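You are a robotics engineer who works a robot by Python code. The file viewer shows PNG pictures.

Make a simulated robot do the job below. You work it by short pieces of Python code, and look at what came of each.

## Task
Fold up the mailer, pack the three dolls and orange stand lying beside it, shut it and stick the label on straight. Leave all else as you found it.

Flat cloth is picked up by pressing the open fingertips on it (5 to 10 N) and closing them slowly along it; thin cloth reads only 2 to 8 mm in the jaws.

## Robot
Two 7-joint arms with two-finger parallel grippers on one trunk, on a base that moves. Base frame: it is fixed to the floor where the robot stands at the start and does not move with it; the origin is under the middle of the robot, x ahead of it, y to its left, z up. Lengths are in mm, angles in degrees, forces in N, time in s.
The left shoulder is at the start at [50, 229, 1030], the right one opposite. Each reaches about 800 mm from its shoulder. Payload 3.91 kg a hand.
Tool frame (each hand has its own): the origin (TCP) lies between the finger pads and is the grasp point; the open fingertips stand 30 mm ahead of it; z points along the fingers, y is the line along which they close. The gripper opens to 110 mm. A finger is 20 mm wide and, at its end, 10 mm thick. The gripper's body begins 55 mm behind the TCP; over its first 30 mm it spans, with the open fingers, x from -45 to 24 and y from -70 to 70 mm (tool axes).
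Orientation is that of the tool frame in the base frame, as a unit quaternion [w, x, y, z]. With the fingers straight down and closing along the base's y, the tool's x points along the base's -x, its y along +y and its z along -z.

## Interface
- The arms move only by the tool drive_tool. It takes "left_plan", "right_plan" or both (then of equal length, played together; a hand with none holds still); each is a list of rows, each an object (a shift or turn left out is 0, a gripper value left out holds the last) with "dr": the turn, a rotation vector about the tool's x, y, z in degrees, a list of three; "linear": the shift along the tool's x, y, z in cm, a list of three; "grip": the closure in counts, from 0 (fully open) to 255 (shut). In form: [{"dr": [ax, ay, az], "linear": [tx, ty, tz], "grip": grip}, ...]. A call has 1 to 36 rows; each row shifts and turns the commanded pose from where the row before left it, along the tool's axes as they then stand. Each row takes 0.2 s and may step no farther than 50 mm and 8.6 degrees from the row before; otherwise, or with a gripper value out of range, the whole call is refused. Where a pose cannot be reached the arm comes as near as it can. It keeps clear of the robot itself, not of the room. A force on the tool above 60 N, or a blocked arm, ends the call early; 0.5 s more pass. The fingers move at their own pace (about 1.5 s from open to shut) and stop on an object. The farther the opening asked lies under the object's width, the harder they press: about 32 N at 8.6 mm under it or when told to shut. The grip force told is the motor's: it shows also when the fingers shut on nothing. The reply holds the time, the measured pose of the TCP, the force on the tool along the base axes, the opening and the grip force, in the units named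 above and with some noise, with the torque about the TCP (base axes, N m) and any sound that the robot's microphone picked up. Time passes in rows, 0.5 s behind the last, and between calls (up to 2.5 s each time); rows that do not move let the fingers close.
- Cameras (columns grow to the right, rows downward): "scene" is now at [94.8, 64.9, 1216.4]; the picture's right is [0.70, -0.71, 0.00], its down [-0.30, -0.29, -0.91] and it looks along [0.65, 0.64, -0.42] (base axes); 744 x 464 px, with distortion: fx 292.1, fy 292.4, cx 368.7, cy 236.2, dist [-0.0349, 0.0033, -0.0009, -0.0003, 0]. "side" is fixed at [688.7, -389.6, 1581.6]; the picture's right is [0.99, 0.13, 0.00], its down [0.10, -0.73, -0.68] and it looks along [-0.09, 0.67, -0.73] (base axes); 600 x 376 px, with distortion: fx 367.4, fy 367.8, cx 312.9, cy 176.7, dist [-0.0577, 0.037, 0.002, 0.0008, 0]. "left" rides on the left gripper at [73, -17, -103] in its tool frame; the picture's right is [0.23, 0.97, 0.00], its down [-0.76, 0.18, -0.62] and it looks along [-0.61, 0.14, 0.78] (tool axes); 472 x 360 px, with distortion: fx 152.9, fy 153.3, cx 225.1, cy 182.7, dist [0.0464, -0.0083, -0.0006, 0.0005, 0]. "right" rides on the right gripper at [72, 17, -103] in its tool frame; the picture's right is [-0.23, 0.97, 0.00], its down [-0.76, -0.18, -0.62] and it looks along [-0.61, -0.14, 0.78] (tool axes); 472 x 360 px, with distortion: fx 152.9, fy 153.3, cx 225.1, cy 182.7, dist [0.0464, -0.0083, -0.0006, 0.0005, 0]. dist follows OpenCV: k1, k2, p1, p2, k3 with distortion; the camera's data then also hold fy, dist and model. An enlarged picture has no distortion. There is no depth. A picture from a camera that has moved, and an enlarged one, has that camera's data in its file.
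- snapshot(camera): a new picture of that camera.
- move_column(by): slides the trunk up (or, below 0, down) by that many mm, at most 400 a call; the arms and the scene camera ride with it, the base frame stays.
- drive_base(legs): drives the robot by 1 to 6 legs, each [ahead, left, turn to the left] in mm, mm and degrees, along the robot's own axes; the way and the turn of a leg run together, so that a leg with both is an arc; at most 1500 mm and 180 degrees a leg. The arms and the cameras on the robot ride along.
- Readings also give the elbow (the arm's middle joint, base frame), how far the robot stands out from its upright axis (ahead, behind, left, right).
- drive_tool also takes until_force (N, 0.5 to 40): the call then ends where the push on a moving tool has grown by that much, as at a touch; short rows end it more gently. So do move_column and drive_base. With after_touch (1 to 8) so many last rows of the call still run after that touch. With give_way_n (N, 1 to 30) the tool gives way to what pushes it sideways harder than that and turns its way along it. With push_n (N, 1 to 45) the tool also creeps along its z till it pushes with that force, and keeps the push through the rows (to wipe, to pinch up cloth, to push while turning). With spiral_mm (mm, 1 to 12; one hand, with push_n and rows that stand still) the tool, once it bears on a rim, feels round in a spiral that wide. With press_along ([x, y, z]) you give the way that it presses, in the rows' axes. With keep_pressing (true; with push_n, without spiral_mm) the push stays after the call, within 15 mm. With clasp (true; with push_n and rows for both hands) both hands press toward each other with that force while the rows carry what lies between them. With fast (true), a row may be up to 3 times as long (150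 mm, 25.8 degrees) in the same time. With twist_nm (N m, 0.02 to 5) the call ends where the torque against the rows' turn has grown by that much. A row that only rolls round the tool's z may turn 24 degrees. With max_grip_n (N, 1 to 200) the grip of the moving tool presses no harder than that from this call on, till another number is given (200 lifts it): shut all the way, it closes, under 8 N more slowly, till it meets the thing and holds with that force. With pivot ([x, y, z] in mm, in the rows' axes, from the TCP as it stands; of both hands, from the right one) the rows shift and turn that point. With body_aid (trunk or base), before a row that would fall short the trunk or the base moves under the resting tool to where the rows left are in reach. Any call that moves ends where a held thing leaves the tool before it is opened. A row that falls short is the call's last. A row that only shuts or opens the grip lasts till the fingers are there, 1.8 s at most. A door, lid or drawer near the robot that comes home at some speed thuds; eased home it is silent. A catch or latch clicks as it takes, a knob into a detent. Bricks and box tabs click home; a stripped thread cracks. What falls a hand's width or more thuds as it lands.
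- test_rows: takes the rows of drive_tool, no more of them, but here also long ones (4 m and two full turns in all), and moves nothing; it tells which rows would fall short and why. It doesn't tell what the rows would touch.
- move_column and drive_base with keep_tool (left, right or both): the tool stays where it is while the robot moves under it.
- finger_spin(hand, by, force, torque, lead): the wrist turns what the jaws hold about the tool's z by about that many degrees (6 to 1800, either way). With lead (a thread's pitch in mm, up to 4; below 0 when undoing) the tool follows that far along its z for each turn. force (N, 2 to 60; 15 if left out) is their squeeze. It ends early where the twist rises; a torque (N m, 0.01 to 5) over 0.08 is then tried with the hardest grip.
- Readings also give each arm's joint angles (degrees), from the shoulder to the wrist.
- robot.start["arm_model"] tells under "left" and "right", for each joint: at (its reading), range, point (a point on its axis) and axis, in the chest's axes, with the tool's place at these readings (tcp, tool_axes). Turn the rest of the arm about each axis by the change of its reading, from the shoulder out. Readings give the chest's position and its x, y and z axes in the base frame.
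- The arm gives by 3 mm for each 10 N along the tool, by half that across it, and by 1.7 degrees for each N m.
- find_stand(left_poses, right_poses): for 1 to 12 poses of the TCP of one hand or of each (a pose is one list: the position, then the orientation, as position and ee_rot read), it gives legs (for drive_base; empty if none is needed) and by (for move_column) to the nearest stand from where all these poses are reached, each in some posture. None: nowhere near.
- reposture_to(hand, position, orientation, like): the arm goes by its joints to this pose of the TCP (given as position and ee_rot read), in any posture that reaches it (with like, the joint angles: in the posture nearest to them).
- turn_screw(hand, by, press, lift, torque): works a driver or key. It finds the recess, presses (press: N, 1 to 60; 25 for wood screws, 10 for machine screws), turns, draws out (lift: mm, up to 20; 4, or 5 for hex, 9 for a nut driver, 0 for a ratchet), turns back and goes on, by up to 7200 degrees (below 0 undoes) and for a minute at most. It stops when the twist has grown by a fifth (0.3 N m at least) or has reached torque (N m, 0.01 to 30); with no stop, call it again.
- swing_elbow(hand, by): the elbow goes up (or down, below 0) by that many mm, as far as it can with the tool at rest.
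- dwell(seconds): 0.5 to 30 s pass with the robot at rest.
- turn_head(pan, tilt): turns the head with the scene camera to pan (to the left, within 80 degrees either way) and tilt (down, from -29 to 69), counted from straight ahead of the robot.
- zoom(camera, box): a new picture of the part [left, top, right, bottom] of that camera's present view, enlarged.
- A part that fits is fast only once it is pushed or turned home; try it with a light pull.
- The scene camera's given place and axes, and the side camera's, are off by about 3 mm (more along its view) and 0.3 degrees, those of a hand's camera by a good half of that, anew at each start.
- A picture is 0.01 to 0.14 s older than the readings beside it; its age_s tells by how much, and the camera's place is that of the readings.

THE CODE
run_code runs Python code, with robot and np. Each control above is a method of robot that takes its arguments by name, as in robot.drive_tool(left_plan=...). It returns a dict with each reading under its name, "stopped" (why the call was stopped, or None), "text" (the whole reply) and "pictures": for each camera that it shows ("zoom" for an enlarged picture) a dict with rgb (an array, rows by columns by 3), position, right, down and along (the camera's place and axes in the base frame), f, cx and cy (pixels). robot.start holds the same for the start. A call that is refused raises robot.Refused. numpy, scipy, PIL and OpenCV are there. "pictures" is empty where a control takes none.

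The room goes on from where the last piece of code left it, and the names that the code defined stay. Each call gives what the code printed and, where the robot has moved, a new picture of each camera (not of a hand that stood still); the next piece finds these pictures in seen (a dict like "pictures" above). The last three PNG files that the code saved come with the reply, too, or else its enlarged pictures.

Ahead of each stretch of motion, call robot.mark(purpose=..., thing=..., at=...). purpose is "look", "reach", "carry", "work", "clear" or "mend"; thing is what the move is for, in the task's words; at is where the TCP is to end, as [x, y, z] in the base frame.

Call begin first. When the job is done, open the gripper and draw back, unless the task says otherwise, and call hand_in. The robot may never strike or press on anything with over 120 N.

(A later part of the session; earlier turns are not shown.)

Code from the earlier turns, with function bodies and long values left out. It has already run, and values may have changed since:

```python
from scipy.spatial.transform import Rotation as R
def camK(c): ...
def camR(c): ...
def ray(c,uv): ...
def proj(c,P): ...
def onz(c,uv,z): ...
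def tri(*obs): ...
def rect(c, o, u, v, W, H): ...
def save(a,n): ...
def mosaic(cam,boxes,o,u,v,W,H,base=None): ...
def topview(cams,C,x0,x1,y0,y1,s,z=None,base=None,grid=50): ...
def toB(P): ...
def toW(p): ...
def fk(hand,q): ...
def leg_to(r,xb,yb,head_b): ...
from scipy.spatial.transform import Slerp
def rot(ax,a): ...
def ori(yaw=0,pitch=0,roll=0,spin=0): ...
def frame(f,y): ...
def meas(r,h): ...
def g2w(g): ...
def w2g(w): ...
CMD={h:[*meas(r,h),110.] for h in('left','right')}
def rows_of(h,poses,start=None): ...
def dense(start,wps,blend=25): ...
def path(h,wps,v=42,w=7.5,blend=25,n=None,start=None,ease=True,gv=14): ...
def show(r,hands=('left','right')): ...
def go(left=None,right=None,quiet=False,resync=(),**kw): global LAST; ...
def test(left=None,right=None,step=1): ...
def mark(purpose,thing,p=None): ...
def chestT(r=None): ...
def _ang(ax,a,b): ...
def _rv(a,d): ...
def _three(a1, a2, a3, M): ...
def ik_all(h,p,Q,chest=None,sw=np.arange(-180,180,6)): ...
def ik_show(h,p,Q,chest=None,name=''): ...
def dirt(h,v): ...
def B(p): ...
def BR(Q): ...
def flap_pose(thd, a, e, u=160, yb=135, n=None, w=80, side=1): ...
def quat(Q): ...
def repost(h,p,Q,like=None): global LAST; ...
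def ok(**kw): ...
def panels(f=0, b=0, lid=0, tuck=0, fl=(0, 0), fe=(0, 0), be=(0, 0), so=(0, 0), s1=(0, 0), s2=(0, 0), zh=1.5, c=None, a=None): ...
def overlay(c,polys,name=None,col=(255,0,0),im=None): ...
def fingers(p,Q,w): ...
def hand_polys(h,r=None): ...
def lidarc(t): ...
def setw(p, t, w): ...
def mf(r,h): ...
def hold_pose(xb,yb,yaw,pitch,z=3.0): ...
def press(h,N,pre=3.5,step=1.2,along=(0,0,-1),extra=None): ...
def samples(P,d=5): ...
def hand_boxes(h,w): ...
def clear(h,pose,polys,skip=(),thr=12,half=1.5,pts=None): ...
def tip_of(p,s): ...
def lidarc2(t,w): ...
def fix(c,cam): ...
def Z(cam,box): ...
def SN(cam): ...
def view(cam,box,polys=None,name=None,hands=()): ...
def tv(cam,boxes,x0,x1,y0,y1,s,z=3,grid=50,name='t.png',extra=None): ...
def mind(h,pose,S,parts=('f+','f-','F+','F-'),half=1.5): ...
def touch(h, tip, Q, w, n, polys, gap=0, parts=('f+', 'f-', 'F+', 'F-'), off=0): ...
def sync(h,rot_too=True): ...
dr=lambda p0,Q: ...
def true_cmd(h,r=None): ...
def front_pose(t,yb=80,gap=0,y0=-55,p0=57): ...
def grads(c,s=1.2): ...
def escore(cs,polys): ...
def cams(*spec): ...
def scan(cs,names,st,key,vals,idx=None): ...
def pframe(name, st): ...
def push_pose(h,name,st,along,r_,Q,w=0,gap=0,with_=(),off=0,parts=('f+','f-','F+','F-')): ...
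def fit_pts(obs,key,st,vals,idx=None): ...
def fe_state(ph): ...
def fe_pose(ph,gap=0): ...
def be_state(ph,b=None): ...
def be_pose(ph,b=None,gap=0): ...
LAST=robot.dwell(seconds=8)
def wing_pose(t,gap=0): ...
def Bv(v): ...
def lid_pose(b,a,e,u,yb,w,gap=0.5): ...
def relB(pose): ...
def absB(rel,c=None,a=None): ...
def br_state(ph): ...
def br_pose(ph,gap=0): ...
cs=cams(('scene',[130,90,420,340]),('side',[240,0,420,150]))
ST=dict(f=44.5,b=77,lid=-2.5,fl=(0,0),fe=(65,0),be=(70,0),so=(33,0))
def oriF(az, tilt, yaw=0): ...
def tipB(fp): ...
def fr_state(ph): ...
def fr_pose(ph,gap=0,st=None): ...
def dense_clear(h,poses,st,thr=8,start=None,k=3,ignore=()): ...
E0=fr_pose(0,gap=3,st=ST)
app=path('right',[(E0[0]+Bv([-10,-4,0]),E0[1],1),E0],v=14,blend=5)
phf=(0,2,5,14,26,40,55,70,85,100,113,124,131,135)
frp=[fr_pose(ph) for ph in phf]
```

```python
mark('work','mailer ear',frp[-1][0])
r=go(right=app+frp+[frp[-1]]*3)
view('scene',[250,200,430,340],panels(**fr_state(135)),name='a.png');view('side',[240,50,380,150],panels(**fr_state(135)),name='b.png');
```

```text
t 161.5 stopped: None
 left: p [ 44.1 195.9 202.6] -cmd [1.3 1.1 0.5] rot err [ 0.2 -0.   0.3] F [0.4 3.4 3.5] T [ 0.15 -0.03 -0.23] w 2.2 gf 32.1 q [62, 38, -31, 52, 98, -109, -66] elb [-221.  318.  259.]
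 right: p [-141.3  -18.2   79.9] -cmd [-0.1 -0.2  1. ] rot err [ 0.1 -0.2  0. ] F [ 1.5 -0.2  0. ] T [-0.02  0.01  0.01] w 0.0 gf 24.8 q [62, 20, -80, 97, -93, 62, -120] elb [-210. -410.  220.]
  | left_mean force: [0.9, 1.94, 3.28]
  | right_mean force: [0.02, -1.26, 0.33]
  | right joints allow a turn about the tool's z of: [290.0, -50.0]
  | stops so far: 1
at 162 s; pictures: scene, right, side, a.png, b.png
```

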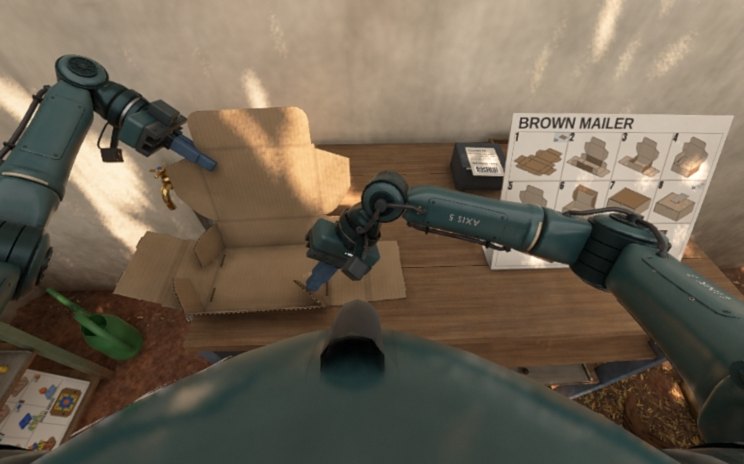

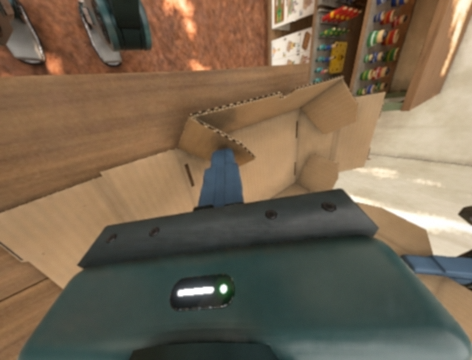

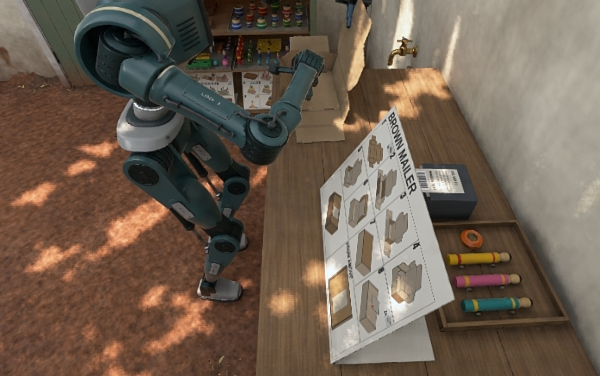

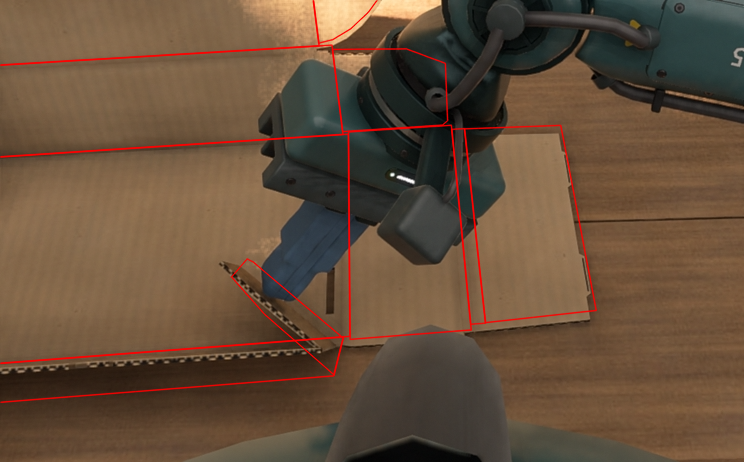

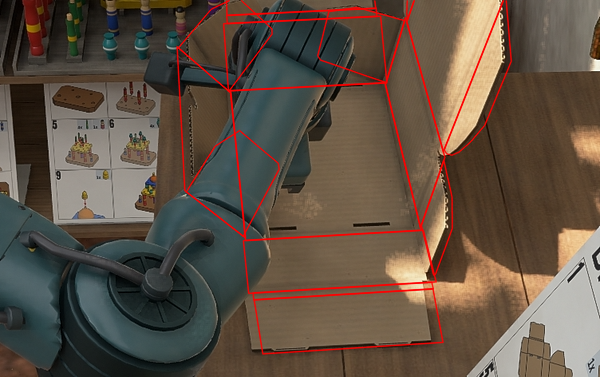

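```python
sync('right'); CMD['right'][2]=1
relf=[fr_pose(ph,gap=g_,st=dict(ST,f=54,fe=(65,ph))) for ph,g_ in((122,1),(104,2),(86,4),(70,8))]
def br_state(ph): return dict(ST,f=55,fe=(65,80),be=(70,ph))
def br_pose(ph,gap=0):
    Q=BR(ori(pitch=np.interp(ph,[0,60,128],[-10,0,22]),roll=np.interp(ph,[0,60,128],[50,45,38])))
    return push_pose('right','beR',br_state(ph),28,47,Q,w=1,gap=gap)
E0=br_pose(0,gap=10)
pre=(E0[0]+Bv([-25,-48,6]),E0[1],1)
tr=path('right',[pre],start=relf[-1])
print(tipB(pre),dense_clear('right',tr,br_state(0),start=relf[-1]))
mark('reach','mailer ear',E0[0])
if ok(right=relf+tr):
    r=go(right=relf+tr)
    tv('scene',[[x,y,x+124,y+77] for y in (215,275) for x in (115,200,300)],-280,60,-220,400,0.5,name='c.png')
```

```text
[  81. -210.   29.] {}
test 10 rows, step 1 : every row is in reach
t 164.0 stopped: None
 left: p [ 43.6 195.4 202.4] -cmd [0.8 0.6 0.3] rot err [ 0.1 -0.3  0.1] F [0.6 0.3 1.2] T [ 0.08 -0.01  0.01] w 2.2 gf 32.1 q [62, 38, -30, 52, 98, -109, -65] elb [-221.  313.  258.]
 right: p [  15.7 -138.5   48. ] -cmd [ 0.4  1.  -0.3] rot err [-0.2  0.1 -0.2] F [-0.2  0.4 -0.1] T [-0.02  0.01  0.02] w 0.0 gf 24.3 q [60, 21, -69, 58, -67, 70, -161] elb [-215. -422.  219.]
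  | right joints allow a turn about the tool's z of: [360.0, -10.0]
  | stops so far: 1
at 164 s; pictures: scene, right, side, c.png
```

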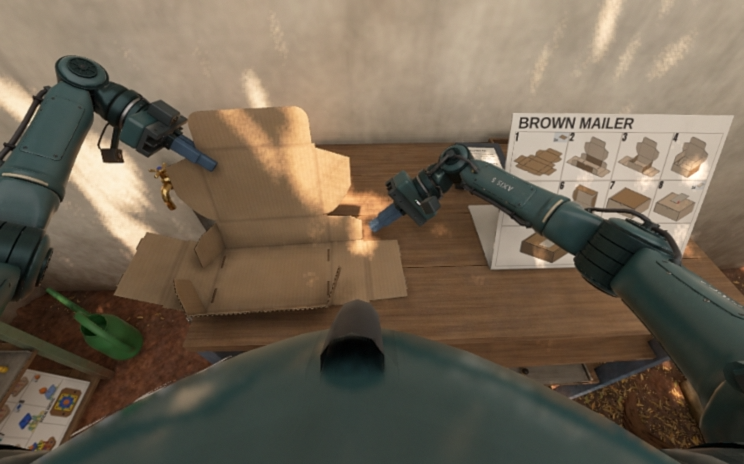

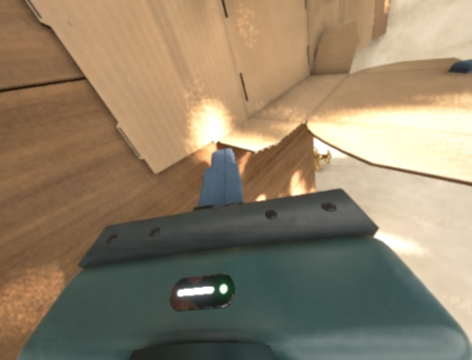

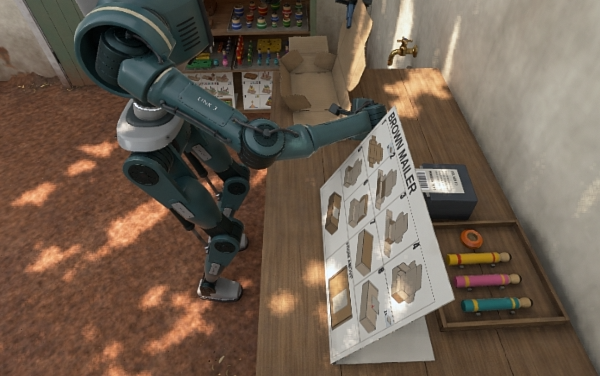

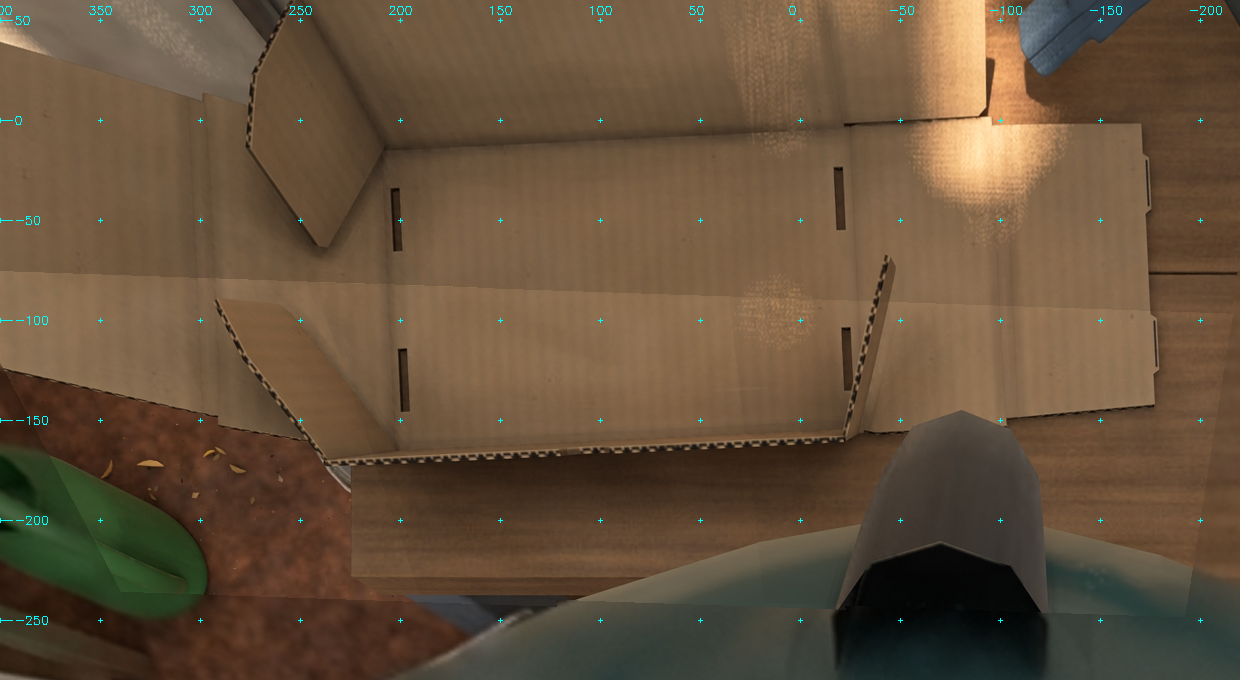

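```python
cB=np.array([-84.3,89.2,0.]); aB=2.7
cs=cams(('scene',[130,90,420,340]),('side',[240,0,420,150]))
ST=dict(f=60,b=75,lid=0,fl=(0,0),fe=(65,80),be=(70,0),so=(33,0))
scan(cs,['beR','lid','flR'],ST,'b',np.arange(65,95,.5));scan(cs[1:],['front'],ST,'f',np.arange(45,70,.5));scan(cs,['feR'],ST,'fe',np.arange(60,100,1.),1)
overlay(cs[0][0],panels(**ST),'a.png')
# board corners from the scene camera now and the side camera
c0=SN('scene'); s0=SN('side')
for n,a,b in [('tl',(514.5,111.5),(394.5,106.5)),('tr',(736,114),(455,299)),('bl',(492,268.5),(320.5,188)),('br',(684,263),(331,364))]:
    P,e=tri((c0,a),(s0,b)); print(n,toB(P).round(),e)
BOARD=np.array([[-92,-354,3],[62,-354,262],[62,-779,262],[-92,-779,3],[-92,-354,3.]])
BS=samples(BOARD,10)
def seg_d(P,a,b,ra,rb):
    d=b-a; t=np.clip((P-a)@d/(d@d),0,1); return (np.linalg.norm(P-a-t[:,None]*d,axis=1)-(ra+(rb-ra)*t)).min()
def arm_clear(h,pose,E,P=None):
    P=BS if P is None else P; W=pose[0]-190*pose[1][:,2]; mid=W+(E-W)*0.62
    return round(min(seg_d(P,W,W+1e-3,55,55),seg_d(P,W,mid,36,40),seg_d(P,mid,E,50,58)),1)
E=toB(LAST['right_elbow']); print('now',arm_clear('right',CMD['right'],E))
def br_state(ph): return dict(ST,be=(70,ph))
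def br_pose(ph,gap=0):
    Q=BR(ori(pitch=np.interp(ph,[0,60,128],[-6,2,22]),roll=np.interp(ph,[0,60,128],[46,45,38])))
    return push_pose('right','beR',br_state(ph),28,47,Q,w=1,gap=gap)
sync('right'); CMD['right'][2]=1
E0=br_pose(0,gap=7); app=path('right',[(E0[0]+Bv([0,-40,3]),E0[1],1),E0],v=22,blend=8)
print(dense_clear('right',app,br_state(0)),[arm_clear('right',p,E+[10,15,0]) for p in app])
brp=[br_pose(ph) for ph in (0,10,22,36,50,65,80,95,108,120,128,133)]
print([ {k:v for k,v in clear('right',p,panels(**br_state(ph)),thr=10).items() if 'beR' not in k} for p,ph in zip(brp,(0,10,22,36,50,65,80,95,108,120,128,133))])
g=ok(right=app+brp)
```

```text
b None best 74.5 score 66.8 median 46.1
f None best 59.0 score 19.8 median 12.7
fe 1 best 72.0 score 18.4 median 10.6
tl [  62. -361.  264.] [1.4 1.4]
tr [  58. -780.  265.] [0.2 0.2]
bl [ -89. -358.    8.] [0.3 0.3]
br [ -94. -780.   11.] [0.2 0.2]
now 8.2
{'f+:beR': (7.6, 1), 'F+:beR': (7.0, 3), 'body:flR': (5.5, 3)} [np.float64(14.7), np.float64(25.9), np.float64(37.2), np.float64(42.4)]
[{'body:flR': 5.0}, {'body:flR': 6.4}, {'body:flR': 7.1}, {}, {}, {}, {}, {}, {}, {}, {}, {}]
test 16 rows, step 1 : every row is in reach
at 164 s; pictures: scene, side, a.png
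```

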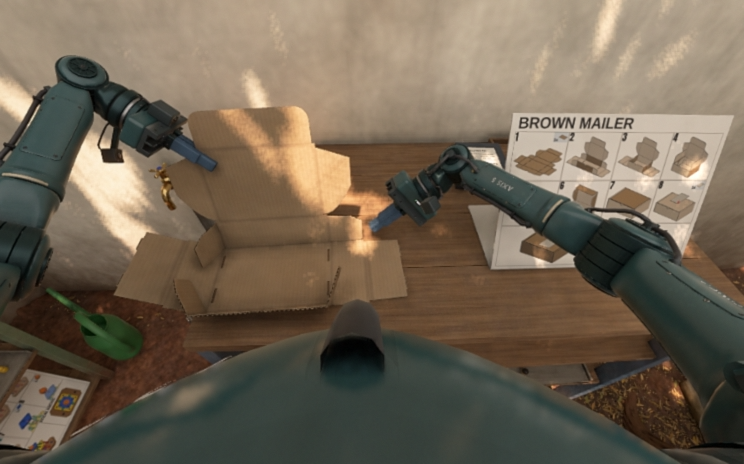

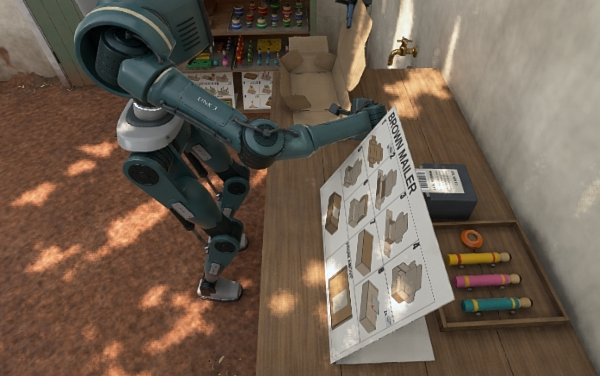

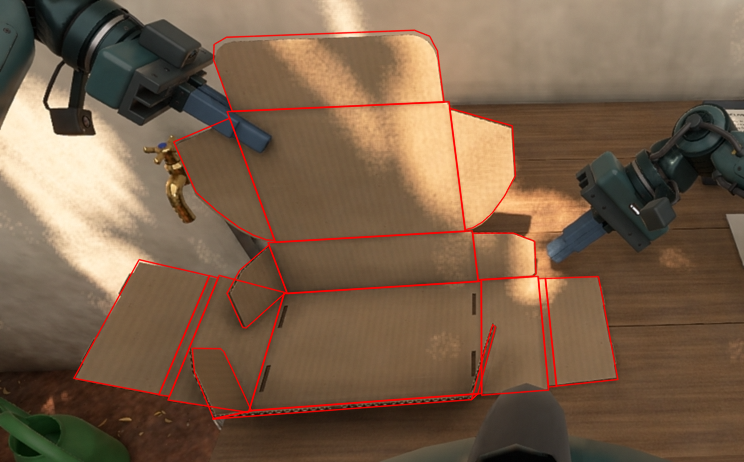

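```python
def br_pose(ph,gap=0):
    Q=BR(ori(pitch=np.interp(ph,[0,60,128],[-6,2,22]),roll=np.interp(ph,[0,60,128],[49,47,38])))
    return push_pose('right','beR',br_state(ph),27,47,Q,w=1,gap=gap)
E0=br_pose(0,gap=7); app=path('right',[(E0[0]+Bv([0,-38,3]),E0[1],1),E0],v=22,blend=8)
phb=(0,10,22,36,50,65,80,95,108,120,128,134)
brp=[br_pose(ph) for ph in phb]
print(dense_clear('right',app,br_state(0)),[arm_clear('right',p,E+[10,15,0]) for p in app])
mark('work','mailer ear',brp[-1][0])
if ok(right=app+brp):
    r=go(right=app+brp+[brp[-1]]*4)
    view('scene',[250,170,430,340],panels(**br_state(134)),name='a.png');view('right',None,[],name='b.png');
```

```text
{'f+:beR': (7.0, 1), 'F+:beR': (7.0, 3)} [np.float64(12.3), np.float64(20.2), np.float64(31.5), np.float64(36.8)]
test 16 rows, step 1 : every row is in reach
t 168.0 stopped: None
 left: p [ 43.4 195.7 202.1] -cmd [0.7 1.  0. ] rot err [ 0.3 -0.1  0.2] F [-0.8  0.6 -0.2] T [ 0.12  0.05 -0.08] w 2.2 gf 32.4 q [62, 38, -30, 52, 98, -109, -65] elb [-221.  313.  258.]
 right: p [-43.8 -18.5  59.6] -cmd [ 0.4 -1.4 -0.7] rot err [0.2 0.  0.2] F [-0.6 -0.5 -0.6] T [0.   0.02 0.01] w 0.0 gf 24.3 q [63, 20, -86, 93, -119, 43, -117] elb [-209. -415.  229.]
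  | left_mean force: [0.08, 1.24, -0.22]
  | right_mean force: [0.34, -1.04, -0.21]
  | right joints allow a turn about the tool's z of: [250.0, -140.0]
  | stops so far: 1
at 168 s; pictures: scene, right, side, a.png, b.png
```

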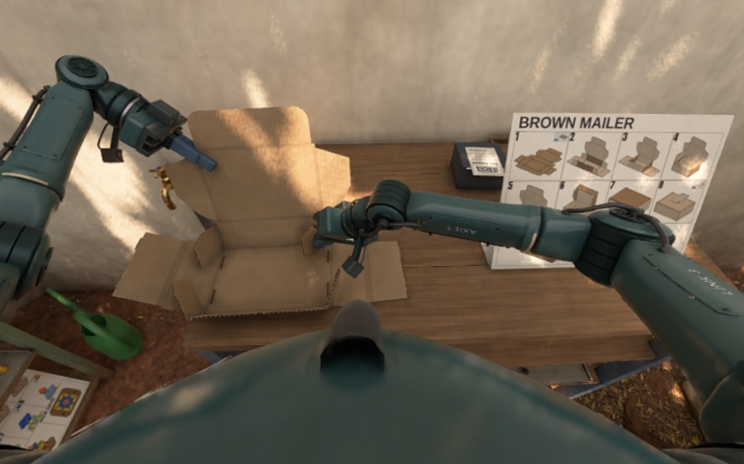

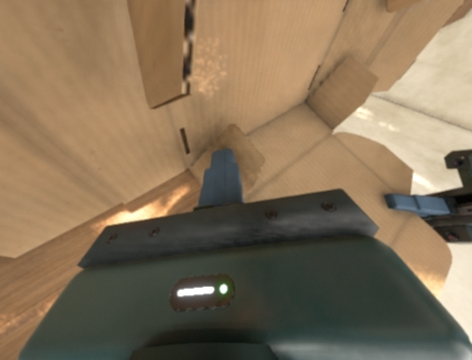

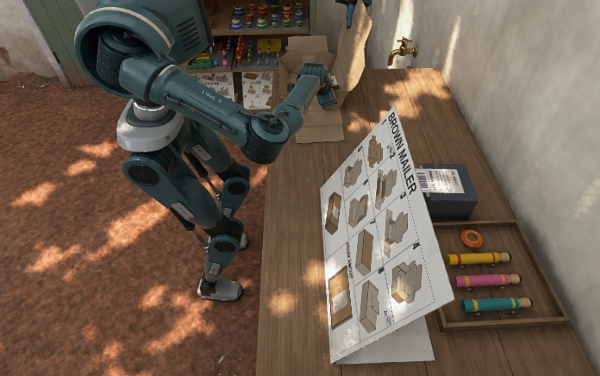

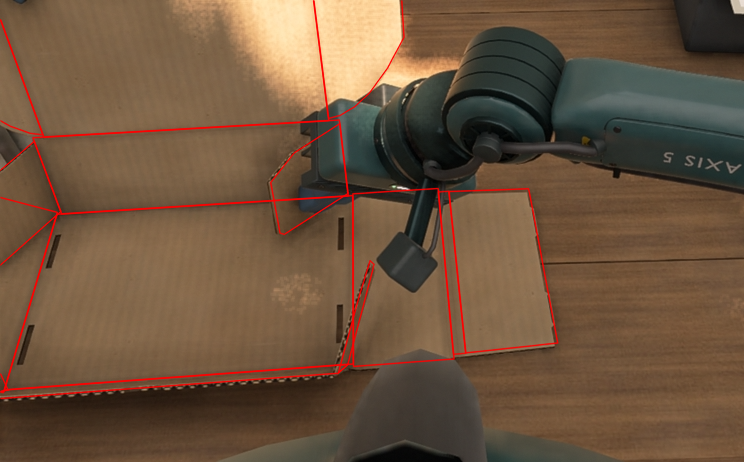

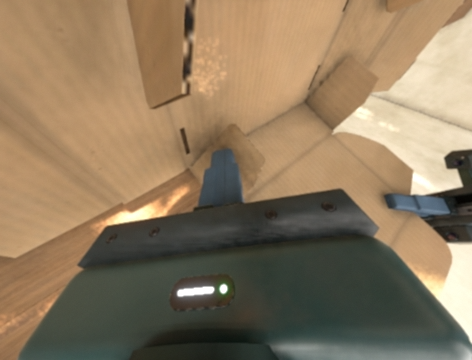

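```python
sync('right'); CMD['right'][2]=1; sync('left'); CMD['left'][2]=0
ST=dict(f=59,b=74.5,lid=0,fl=(0,0),fe=(65,72),be=(70,72),so=(33,0))
Lrel0=relB(CMD['left']); B0=74.5
def lid_hold(b,tilt=0,dz=0):
    p,Q,_=Lrel0; hng=np.array([75.8,0,1.5]); Rb=rot('y',-(b-B0)); p=hng+Rb@(p-hng); Q=Rb@Q
    piv=np.array([0,119,0.]); Rt=rot('x',-tilt); p=piv+Rt@(p-piv)+[0,0,dz]; Q=Rt@Q
    return absB((p,Q,0))
relb=[br_pose(ph,gap=g_) for ph,g_ in((120,0),(102,1),(84,3),(68,7))]
c_old=cB.copy(); c_new=cB+[32,0,0]
cB=c_new
def stR(so,al=0,**k):
    s1=min(90,al*0.62); d=dict(ST,b=81,so=(33,so),s1=(0,s1),s2=(0,al-s1),fe=(65,max(72,min(so,90))),be=(70,max(72,min(so,90)))); d.update(k); return d
def wingR(so,gap=0):
    Q=BR(oriF(np.interp(so,[17,60],[72,58]),np.interp(so,[17,60],[46,50]),np.interp(so,[17,60],[-14,-40])))
    return push_pose('right','inR',stR(so),-32,np.interp(so,[17,45],[47,42]),Q,w=1,gap=gap,with_=('spR','soR'))
W0=wingR(17.5); print(tipB(W0),clear('right',W0,panels(**stR(17.5)),pts={'board':BS}))
pre=(W0[0]+Bv([-6,-42,1]),W0[1],1); print(tipB(pre),clear('right',pre,panels(**stR(19)),pts={'board':BS},thr=40))
l=relb[-1]
tr=path('right',[(l[0]+Bv([-5,-45,50]),l[1],1),(pre[0]+Bv([0,-6,75]),pre[1],1),pre],start=l,blend=30)
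print(dense_clear('right',tr[2:],stR(19),start=tr[1],thr=12))
cB=c_old; print(dense_clear('right',tr,ST,start=l,thr=12)); cB=c_new
wl=[tuple(CMD['left'])]*(len(relb)+2); wl+=path('left',[lid_hold(81,0,.3),lid_hold(81,7)],n=len(tr)+1,blend=10,v=14,w=2.5)
print(len(wl),len(relb+tr)); ik_show('left',*wl[-1][:2]); ik_show('right',*pre[:2])
print([arm_clear('right',p,np.array([-250,-470,230.])) for p in tr])
g=ok(left=wl,right=relb+tr)
cB=c_old
```

```text
[ -32. -249.   10.] {'f+:inR': 7.9, 'F+:inR': 0.0, 'f+:table': 9.6, 'f-:table': 1.7}
[ -38. -291.   11.] {'f+:inR': 37.7, 'F+:inR': 38.7, 'body:board': 19.2, 'conn:board': 17.5, 'neck:board': 26.2, 'wrist:board': 34.4, 'f+:table': 10.6, 'f-:table': 2.7, 'F+:table': 29.3, 'F-:table': 17.8, 'body:table': 18.3}
{'f-:table': (2.7, 4), 'f+:table': (10.6, 4)}
{'f-:table': (2.7, 6), 'f+:table': (10.6, 6)}
14 11
 d=574
   j6 1 sw 30 .. 132 n 18 best 114 [98, 47, -119, 48, -15, 87, 86] m 28 E [-228.  349.  380.]
   j6 -1 sw 30 .. 108 n 14 best 84 [80, 49, -79, 48, 138, -93, -83] m 22 E [-236.  355.  327.]
 d=407
   j6 1 sw -6 .. 132 n 24 best 78 [43, 52, -67, 104, -90, 43, -137] m 35 E [-335. -557.  217.]
   j6 -1 sw -6 .. 132 n 23 best 42 [16, 33, -25, 104, 71, -72, 37] m 40 E [-387. -481.  110.]
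[np.float64(78.7), np.float64(62.0), np.float64(57.0), np.float64(67.8), np.float64(79.7), np.float64(60.3), np.float64(50.0)]
test 14 rows, step 1 : every row is in reach
at 168 s; pictures: scene, side
```

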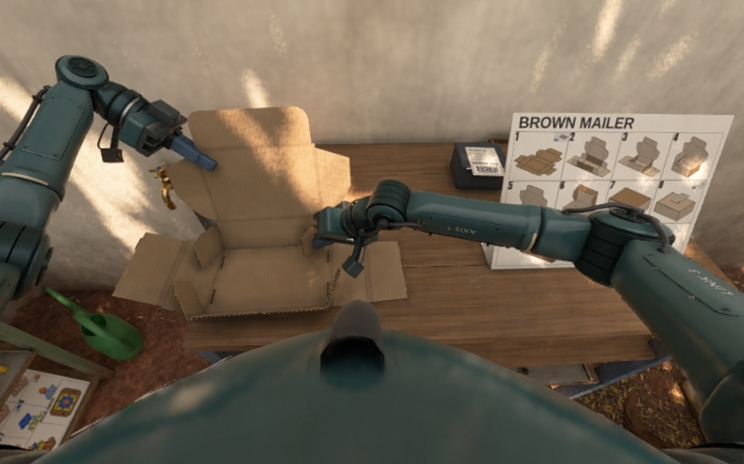

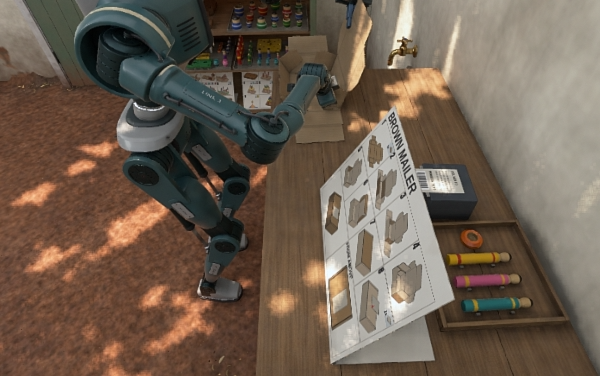

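```python
cB=c_new.copy()
def wingR(so,gap=0):
    Q=BR(oriF(np.interp(so,[17,60],[72,58]),np.interp(so,[17,60],[47,50]),np.interp(so,[17,60],[-14,-40])))
    return push_pose('right','inR',stR(so),-32,np.interp(so,[19,45],[50,42]),Q,w=1,gap=gap,with_=('spR','soR'))
W0=wingR(19); pre=(W0[0]+Bv([-6,-38,8]),W0[1],1); print(tipB(W0),tipB(pre))
tr=path('right',[(l[0]+Bv([-5,-45,50]),l[1],1),(pre[0]+Bv([0,-6,70]),pre[1],1),pre],start=l,blend=30,v=32)
wl=[tuple(CMD['left'])]*(len(relb)+2); wl+=path('left',[lid_hold(81,0,.3),lid_hold(81,8)],blend=10,v=14,w=2.5)
print(dense_clear('right',tr[2:],stR(21),start=tr[1],thr=12))
mark('reach','mailer side wall',W0[0])
if ok(left=wl,right=relb+tr):
    r=go(left=wl+[wl[-1]]*2,right=relb+tr)
    def tilted(pn,t):
        piv=B([0,119,0]); Rt=BR(rot('x',-t))@rot('z',-aB); return {k:(v-piv)@Rt.T+piv for k,v in pn.items()}
    pn=tilted(panels(**stR(0)),8)
    view('scene',[130,90,420,340],pn,name='a.png');view('right',None,{k:pn[k] for k in('inR','soR')},name='b.png')
```

```text
[ -32. -250.   17.] [ -38. -288.   25.]
{}
test 13 rows, step 1 : every row is in reach
t 171.7 stopped: None
 left: p [ 50.6 221.1 207.8] -cmd [-0.5 -2.5 -0. ] rot err [-0.5  0.  -0. ] F [ 0.7 -0.8  0.5] T [0.06 0.05 0.02] w 2.2 gf 31.7 q [61, 39, -26, 48, 101, -108, -75] elb [-230.  323.  259.]
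 right: p [ -83.6 -220.7   46.4] -cmd [-0.9  1.2  1.1] rot err [ 0.1 -0.1  0. ] F [0.6 0.9 0.1] T [-0.   -0.02 -0.01] w 0.0 gf 24.5 q [53, 55, -78, 106, -86, 37, -135] elb [-322. -565.  248.]
  | left_mean force: [-0.23, -0.37, -0.46]
  | right_mean force: [0.13, -0.19, -0.16]
  | left joints allow a turn about the tool's z of: [90.0, -250.0]
  | right joints allow a turn about the tool's z of: [310.0, -30.0]
  | stops so far: 1
at 172 s; pictures: scene, right, left, side, a.png, b.png
```

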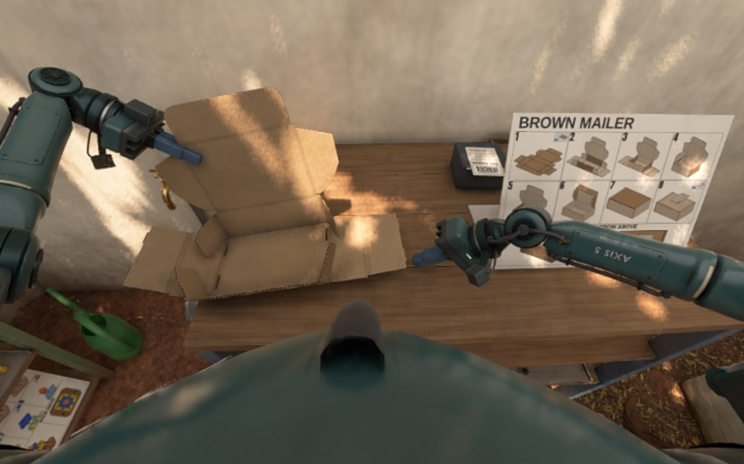

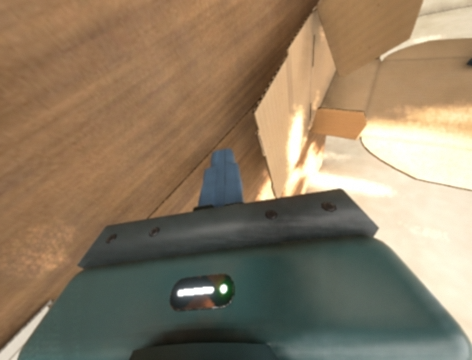

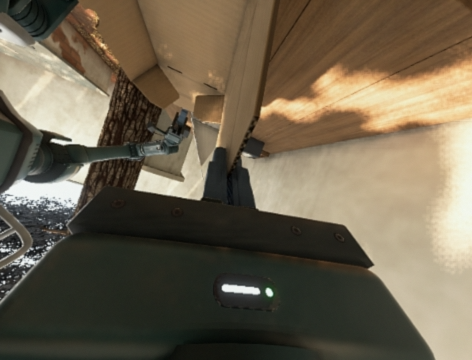

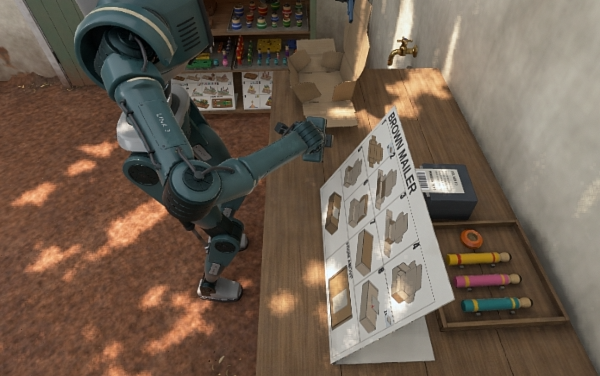

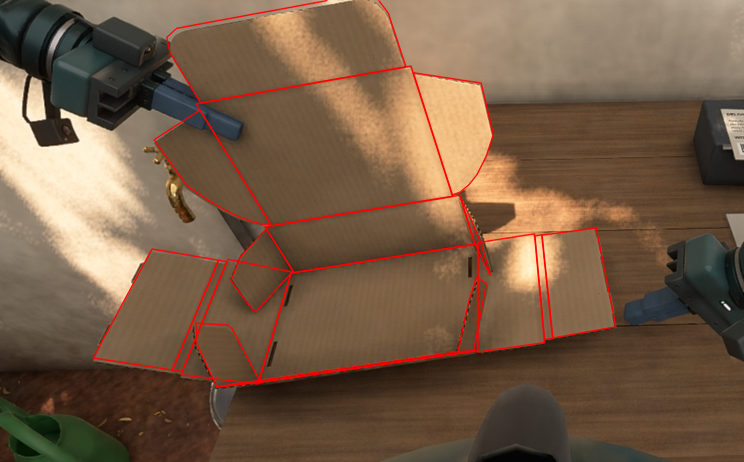

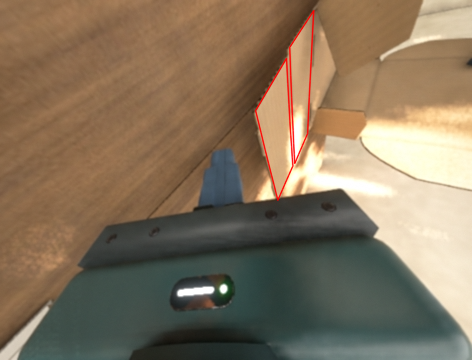

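```python
def roll_pose(st,yv,fv,xb,r_,w=None,Apan=None,gapA=0,h='right',side='R',gapB=0,wmax=110):
    Q=BR(frame(np.array(fv)-np.array(yv)*(np.dot(fv,yv)/np.dot(yv,yv)),yv))
    sg=1 if side=='R' else -1      # sg=+1: the +y finger is the inner one
    if sg<0: Q=Q@rot('z',180)
    Bp=('f+','F+') if sg>0 else ('f-','F-'); Ap=('f-','F-') if sg>0 else ('f+','F+')
    w0=60 if w is None else w
    p,_,_=push_pose(h,'in'+side,st,xb,r_,Q,w=w0,gap=gapB,with_=('sp'+side,),off=sg*(w0/2+5),parts=Bp)
    if w is None:
        pn=panels(**st); S=np.concatenate([samples(pn[k],3) for k in Apan]); w=wmax
        while w>2:
            d=mind(h,(p-sg*Q[:,1]*(w-w0)/2,Q,w),S,Ap)-gapA
            if d<0.1: break
            w-=max(d,0.1)
    return (p-sg*Q[:,1]*(w-w0)/2,Q,w)
def tips(fp):
    p,Q,w=fp; return [relB((p+30*Q[:,2]+s*Q[:,1]*w/2,Q,0))[0].round().astype(int).tolist() for s in(1,-1)]
q60=rot('z',-aB)@wingR(60)[1]; print(q60[:,1].round(2),q60[:,2].round(2))
K=[(stR(70,f=55),(0.60,0.05,0.79),(0.62,0.58,-0.52),-30,40,25,None),
   (stR(80,f=55),(0.66,-0.1,0.74),(0.70,0.45,-0.55),-30,38,75,None),
   (stR(85,f=55),(0.68,-0.2,0.70),(0.73,0.38,-0.57),-30,36,108,None),
   (stR(89,f=55),(0.66,-0.36,0.66),(0.75,0.33,-0.57),-30,34,110,None),
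   (stR(90,f=70),(0.63,-0.35,0.69),(0.77,0.33,-0.55),-28,35,None,['front']),
   (stR(90,f=84),(0.60,-0.34,0.72),(0.79,0.33,-0.52),-26,36,None,['front']),
   (stR(90,22,f=84),(0.62,-0.16,0.77),(0.77,0.3,-0.56),-24,40,None,['front']),
   (stR(90,45,f=84),(0.66,0.02,0.75),(0.73,0.25,-0.64),-22,43,None,['front']),
   (stR(90,70,f=84),(0.74,0.16,0.65),(0.63,0.2,-0.75),-20,44,None,['front']),
   (stR(90,90,f=85),(0.83,0.22,0.5),(0.47,0.2,-0.86),-20,44,None,['front']),
   (stR(90,106,f=85),(0.88,0.24,0.4),(0.36,0.15,-0.92),-20,44,None,['front'])]
KP=[]
for st,yv,fv,xb,r_,w,Ap in K:
    fp=roll_pose(st,yv,fv,xb,r_,w,Ap); KP.append(fp)
    print(st['so'][1],st['s1'][1]+st['s2'][1],st['f'],'w %.0f'%fp[2],tips(fp),clear('right',fp,panels(**st),thr=10),'wrist',(fp[0]-190*fp[1][:,2]).round())
```

```text
[0.46 0.47 0.76] [ 0.41  0.65 -0.64]
70 0.0 55 w 25 [[-33, -171, 106], [-48, -172, 86]] {'f+:inR': 0.3, 'F+:inR': 7.1} wrist [-217. -219.  209.]
80 0.0 55 w 75 [[-33, -150, 111], [-83, -142, 56]] {'f-:soR': 7.5, 'f+:inR': 0.1, 'F+:inR': 8.3} wrist [-252. -166.  206.]
85 0.0 55 w 108 [[-33, -140, 112], [-107, -118, 36]] {'f-:front': 3.5, 'f-:feR': 4.1, 'f+:inR': 0.5, 'F+:inR': 8.3} wrist [-270. -135.  202.]
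89 0.0 55 w 110 [[-33, -131, 111], [-106, -91, 39]] {'f-:front': 0.0, 'F-:front': 8.5, 'f+:inR': -0.3, 'F+:inR': 7.5} wrist [-278. -106.  201.]
90 0.0 70 w 99 [[-31, -129, 112], [-94, -95, 44]] {'f-:front': -0.1, 'f+:inR': 1.4, 'F+:inR': 8.1} wrist [-276. -105.  197.]
90 0.0 84 w 89 [[-29, -129, 113], [-82, -98, 49]] {'f-:front': 0.2, 'f-:feR': 6.5, 'f+:inR': 0.5, 'F+:inR': 7.6} wrist [-274. -107.  193.]
90 22.0 84 w 90 [[-27, -111, 118], [-83, -97, 48]] {'f-:front': -0.0, 'f-:feR': 7.4, 'f+:inR': 0.5} wrist [-269.  -91.  206.]
90 45.0 84 w 88 [[-25, -91, 113], [-83, -93, 47]] {'f-:front': 0.1, 'f+:inR': 0.7} wrist [-259.  -68.  221.]
90 70.0 84 w 82 [[-24, -75, 97], [-84, -88, 44]] {'f-:front': 1.5, 'f+:inR': 1.2} wrist [-237.  -45.  237.]
90 90.0 85 w 71 [[-24, -69, 79], [-84, -85, 43]] {'f-:front': 0.5, 'F-:front': 10.0, 'f+:inR': 0.2} wrist [-203.  -39.  250.]
90 106.0 85 w 67 [[-24, -68, 67], [-83, -84, 41]] {'f-:front': 0.6, 'F-:front': 7.7, 'f+:inR': 0.6} wrist [-183.  -27.  255.]
at 172 s; pictures: none, as the robot has not moved
```

```python
def build_K():
  return [(stR(70,f=50),(0.60,0.05,0.79),(0.62,0.58,-0.52),-40,40,30,None),
   (stR(78,f=50),(0.68,-0.05,0.73),(0.68,0.45,-0.58),-47,37,85,None),
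   (stR(84,f=50),(0.72,-0.15,0.68),(0.70,0.38,-0.6),-50,33,110,None),
   (stR(89,f=50),(0.69,-0.33,0.65),(0.72,0.33,-0.6),-50,31,110,None),
   (stR(90,f=66),(0.65,-0.35,0.68),(0.76,0.33,-0.55),-36,35,None,['front']),
   (stR(90,f=84),(0.60,-0.34,0.72),(0.79,0.33,-0.52),-26,37,None,['front']),
   (stR(90,22,f=84),(0.62,-0.16,0.77),(0.77,0.3,-0.56),-24,40,None,['front']),
   (stR(90,45,f=84),(0.66,0.02,0.75),(0.73,0.25,-0.64),-22,43,None,['front']),
   (stR(90,70,f=84),(0.76,0.16,0.63),(0.63,0.2,-0.75),-20,44,None,['front']),
   (stR(90,90,f=85),(0.86,0.22,0.46),(0.45,0.2,-0.87),-20,44,None,['front']),
   (stR(90,106,f=85),(0.90,0.24,0.36),(0.33,0.15,-0.93),-20,44,None,['front'])]
def swing_K(al=108):
    out=[]
    for psi,w in((-68,84),(-52,94),(-36,94),(-20,86),(-6,74)):
        Q=ori(yaw=psi,roll=20); out.append((stR(90,al,f=86,b=86),Q[:,1],Q[:,2],np.interp(psi,[-68,0],[-20,-12]),44,w,None))
    return out
def close_K():
    out=[]
    for al,rho in((108,19),(122,16),(136,12),(150,8),(162,4),(171,1)):
        Q=ori(roll=rho); out.append((stR(90,al,f=88,b=88),Q[:,1],Q[:,2],np.interp(al,[108,171],[-10,0]),44,None,['soR']))
    return out
K=build_K()+swing_K()+close_K(); KP=[]
for st,yv,fv,xb,r_,w,Ap in K:
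    fp=roll_pose(st,yv,fv,xb,r_,w,Ap); KP.append(fp)
    print(st['so'][1],st['s1'][1]+st['s2'][1],st['f'],'w %.0f'%fp[2],tips(fp),clear('right',fp,panels(**st),thr=9))
raise_=[wingR(t) for t in(19,24,32,41,51,60)]
sync('right'); CMD['right'][2]=1
g=ok(right=raise_+KP,left=[lid_hold(81,0)])
```

```text
70 0.0 50 w 30 [[-43, -170, 106], [-61, -172, 82]] {'f+:inR': 0.0, 'F+:inR': 6.8}
78 0.0 50 w 85 [[-50, -154, 109], [-108, -150, 47]] {'f+:inR': 0.3, 'F+:inR': 7.4}
84 0.0 50 w 110 [[-54, -141, 109], [-133, -125, 34]] {'f+:inR': 0.2, 'F+:inR': 7.7}
89 0.0 50 w 110 [[-53, -131, 108], [-129, -95, 37]] {'f+:inR': 0.8, 'F+:inR': 7.7}
90 0.0 66 w 94 [[-39, -129, 112], [-100, -96, 49]] {'f-:front': 0.6, 'f+:inR': 0.4, 'F+:inR': 7.9}
90 0.0 84 w 89 [[-29, -129, 114], [-83, -99, 50]] {'f-:front': 0.1, 'f-:feR': 6.2, 'f+:inR': 0.4, 'F+:inR': 8.1}
90 22.0 84 w 90 [[-27, -111, 118], [-83, -97, 48]] {'f-:front': -0.0, 'f-:feR': 7.4, 'f+:inR': 0.5}
90 45.0 84 w 88 [[-25, -91, 113], [-83, -93, 47]] {'f-:front': 0.1, 'f+:inR': 0.7}
90 70.0 84 w 80 [[-24, -75, 97], [-84, -88, 46]] {'f-:front': 0.5, 'f+:inR': 1.2}
90 90.0 85 w 69 [[-24, -69, 79], [-84, -84, 47]] {'f-:front': 0.6, 'f+:inR': 0.3}
90 106.0 85 w 66 [[-25, -68, 68], [-84, -84, 44]] {'f-:front': 0.9, 'F-:front': 6.8, 'f+:inR': 0.6}
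90 108.0 86 w 84 [[-24, -69, 66], [-98, -99, 37]] {'f+:inR': 0.1}
90 108.0 86 w 94 [[-22, -70, 66], [-91, -125, 34]] {'f+:inR': 0.5}
90 108.0 86 w 94 [[-19, -71, 66], [-71, -143, 34]] {'f+:inR': 1.0}
90 108.0 86 w 86 [[-16, -72, 65], [-44, -148, 35]] {'f+:inR': 0.3}
90 108.0 86 w 74 [[-13, -72, 65], [-20, -142, 39]] {'f+:inR': 0.2}
90 108.0 88 w 50 [[-10, -73, 64], [-10, -120, 48]] {'f-:feR': 3.4, 'f-:beR': 6.0, 'f-:soR': 0.1, 'F-:soR': 8.4, 'f-:spR': 7.3, 'F-:spR': 8.4, 'f+:inR': -0.4}
90 122.0 88 w 47 [[-8, -76, 53], [-8, -121, 40]] {'f-:feR': 3.8, 'f-:beR': 4.7, 'f-:soR': 0.3, 'F-:soR': 7.5, 'F-:spR': 8.7, 'f+:inR': -0.5}
90 136.0 88 w 40 [[-6, -81, 44], [-6, -120, 36]] {'f-:feR': 3.5, 'f-:beR': 3.6, 'f-:soR': -0.2, 'F-:soR': 5.3, 'F-:spR': 7.2, 'f+:inR': 0.4}
90 150 88 w 33 [[-3, -88, 36], [-3, -121, 32]] {'f-:feR': 3.8, 'F-:feR': 7.6, 'f-:beR': 3.8, 'F-:beR': 7.6, 'f-:soR': 0.0, 'F-:soR': 4.1, 'F-:spR': 5.6, 'f+:inR': 0.7}
90 162 88 w 25 [[-1, -96, 32], [-1, -120, 30]] {'f-:feR': 3.7, 'F-:feR': 5.6, 'f-:beR': 3.7, 'F-:beR': 5.6, 'f-:soR': -0.0, 'F-:soR': 1.8, 'F-:spR': 2.8, 'f+:inR': 0.5, 'F+:inR': 6.5}
90 171 88 w 18 [[0, -102, 29], [0, -121, 29]] {'f-:feR': 3.8, 'F-:feR': 4.3, 'f-:beR': 3.8, 'F-:beR': 4.3, 'f-:soR': 0.1, 'F-:soR': 0.5, 'F+:spR': 5.8, 'F-:spR': 0.8, 'f+:inR': 0.3, 'F+:inR': 3.8}
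test 28 rows, step 1 : right hand would fall short: row 8, 9, 10, 11, 12, 13, 14, 15, 16 (row 8: joint 5 at its end (1 is at the shoulder); short by 27.0 mm and 8.0 degrees; another posture of the arm reaches the last pose; with body_aid the robot looks for a place from which the rows are in reach)
at 172 s; pictures: scene, side
```

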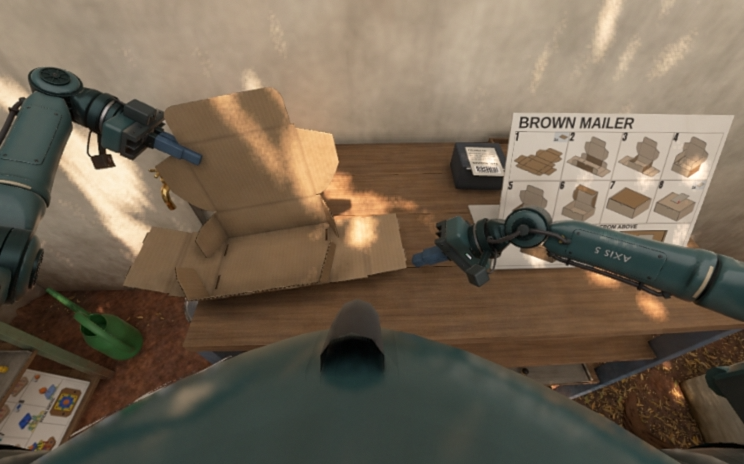

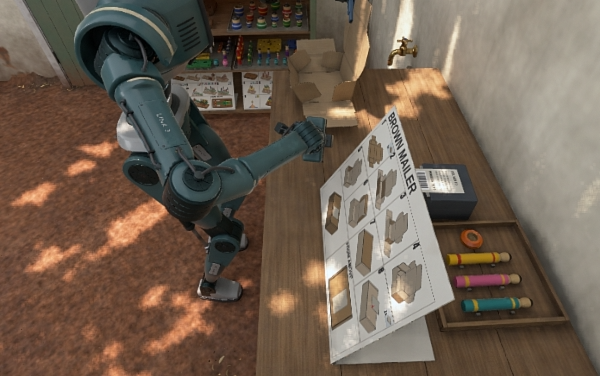

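```python
def ik_tab(h,poses,chest=None,sws=(30,48,66,84,102,120)):
    for i,p in enumerate(poses):
        o,d=ik_all(h,p[0],p[1],chest,sw=np.array(sws)); s='%2d d=%3.0f '%(i,d)
        for b in(1,-1):
            s+=' | j6%+d: '%b
            for sw in sws:
                x=[x for x in o if x['s']==sw and np.sign(x['q'][5])==b]
                x=max(x,key=lambda x:x['m']) if x else None
                s+=('%4d,%4d,%4d;'%tuple(x['q'][4:]) if x else '      --      ;')
        print(s)
ik_tab('right',[CMD['right']]+raise_[::2]+KP[:17:1]+KP[-1:],sws=(40,70,100,125))
```

```text
0 d=398  | j6+1: -109,  73,-140; -94,  49,-134; -73,  25,-138; -10,  10, 170; | j6-1:   70, -73,  39;  85, -49,  45; 106, -25,  41;      --      ;
 1 d=405  | j6+1: -112,  69,-136; -98,  46,-129; -80,  22,-129;  -2,   6, 166; | j6-1:   67, -69,  43;  81, -46,  50;  99, -22,  50;      --      ;
 2 d=381  | j6+1: -116,  68,-123;-105,  45,-112; -95,  20,-104;      --      ; | j6-1:   63, -68,  56;  74, -45,  67;  84, -20,  75;      --      ;
 3 d=353  | j6+1: -124,  67,-101;-118,  45, -84;-123,  23, -61;      --      ; | j6-1:   55, -67,  78;  61, -45,  95;  56, -23, 118;   1, -10,-171;
 4 d=305  | j6+1: -159,  56, -50;      --      ;      --      ;      --      ; | j6-1:   20, -56, 129;  12, -48, 162;   0, -45,-159; -12, -48,-128;
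 5 d=295  | j6+1:       --      ;      --      ;      --      ;      --      ; | j6-1:    4, -70, 152;      --      ;   5, -64,-148;   4, -62,-122;
 6 d=300  | j6+1:       --      ;      --      ;      --      ;      --      ; | j6-1:    0, -78, 165;   5, -77,-166;  10, -73,-138;  13, -68,-114;
 7 d=316  | j6+1:       --      ;      --      ;      --      ;-161,  74,  76; | j6-1:       --      ;   2, -84,-152;  12, -80,-125;  18, -74,-103;
 8 d=326  | j6+1:       --      ;      --      ;      --      ;      --      ; | j6-1:       --      ;   0, -81,-153;   9, -79,-126;  15, -74,-104;
 9 d=334  | j6+1:       --      ;      --      ;      --      ;      --      ; | j6-1:       --      ;  -3, -80,-154;   5, -80,-127;  13, -76,-105;
10 d=342  | j6+1:       --      ;      --      ;      --      ;-160,  73,  61; | j6-1:   -9, -81, 167;   1, -83,-166;  12, -79,-139;  19, -73,-118;
11 d=357  | j6+1:       --      ;      --      ;-156,  78,  27;-149,  69,  47; | j6-1:   -3, -88, 157;      --      ;  23, -78,-152;  30, -69,-132;
12 d=383  | j6+1:       --      ;-154,  88,  -6;-140,  74,  14;-133,  60,  30; | j6-1:    7, -95, 149;      --      ;  39, -74,-165;  46, -60,-149;
13 d=409  | j6+1: -158,  97, -34;-139,  85, -14;-124,  67,   1;-115,  50,  13; | j6-1:   21, -97, 145;  40, -85, 165;      --      ;  64, -50,-166;
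14 d=429  | j6+1: -152, 100, -35;-132,  86, -17;-115,  67,  -4;-103,  49,   2; | j6-1:   27,-100, 144;  47, -86, 162;      --      ;      --      ;
15 d=425  | j6+1: -152, 102, -42;-131,  87, -23;-115,  68, -10;-103,  50,  -3; | j6-1:   27,-102, 137;  48, -87, 156;  64, -68, 169;      --      ;
16 d=417  | j6+1: -147,  98, -60;-128,  82, -42;-113,  62, -30;-102,  43, -22; | j6-1:   32, -98, 119;  51, -82, 137;  66, -62, 149;  77, -43, 157;
17 d=426  | j6+1: -140,  95, -79;-122,  77, -64;-107,  56, -54; -94,  37, -49; | j6-1:   39, -95, 100;  57, -77, 115;  72, -56, 125;  85, -37, 130;
18 d=447  | j6+1: -133,  93, -99;-114,  75, -87; -96,  53, -80; -78,  35, -81; | j6-1:   46, -93,  80;  65, -75,  92;  83, -53,  99; 101, -35,  98;
19 d=473  | j6+1: -128,  93,-116;-107,  75,-107; -86,  54,-104; -64,  38,-110; | j6-1:   51, -93,  63;  72, -75,  72;  93, -54,  75; 115, -38,  69;
20 d=491  | j6+1: -126,  94,-123;-104,  76,-115; -82,  57,-114; -58,  41,-121; | j6-1:   53, -94,  56;  75, -76,  64;  97, -57,  65; 121, -41,  58;
21 d=528  | j6+1: -138, 103,-125;-112,  90,-115; -88,  73,-112; -66,  59,-116; | j6-1:   41,-103,  54;  67, -90,  64;  91, -73,  67; 113, -59,  63;
at 172 s; pictures: none, as the robot has not moved
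```

```python
import inspect, time
names=[k for k,v in globals().items() if callable(v) and getattr(v,'__module__',None) in ('__main__',None,'builtins', globals().get('__name__'))]
s1=SN('scene'); s2=SN('side'); s3=SN('right')
from PIL import Image
def up(a,k): return np.array(Image.fromarray(a).resize((a.shape[1]*k,a.shape[0]*k),Image.LANCZOS))
save(up(s1['rgb'],2),'a.png'); save(up(s2['rgb'],2),'b.png'); save(up(s3['rgb'],2),'c.png')
```

```text
at 172 s; pictures: a.png, b.png, c.png
```

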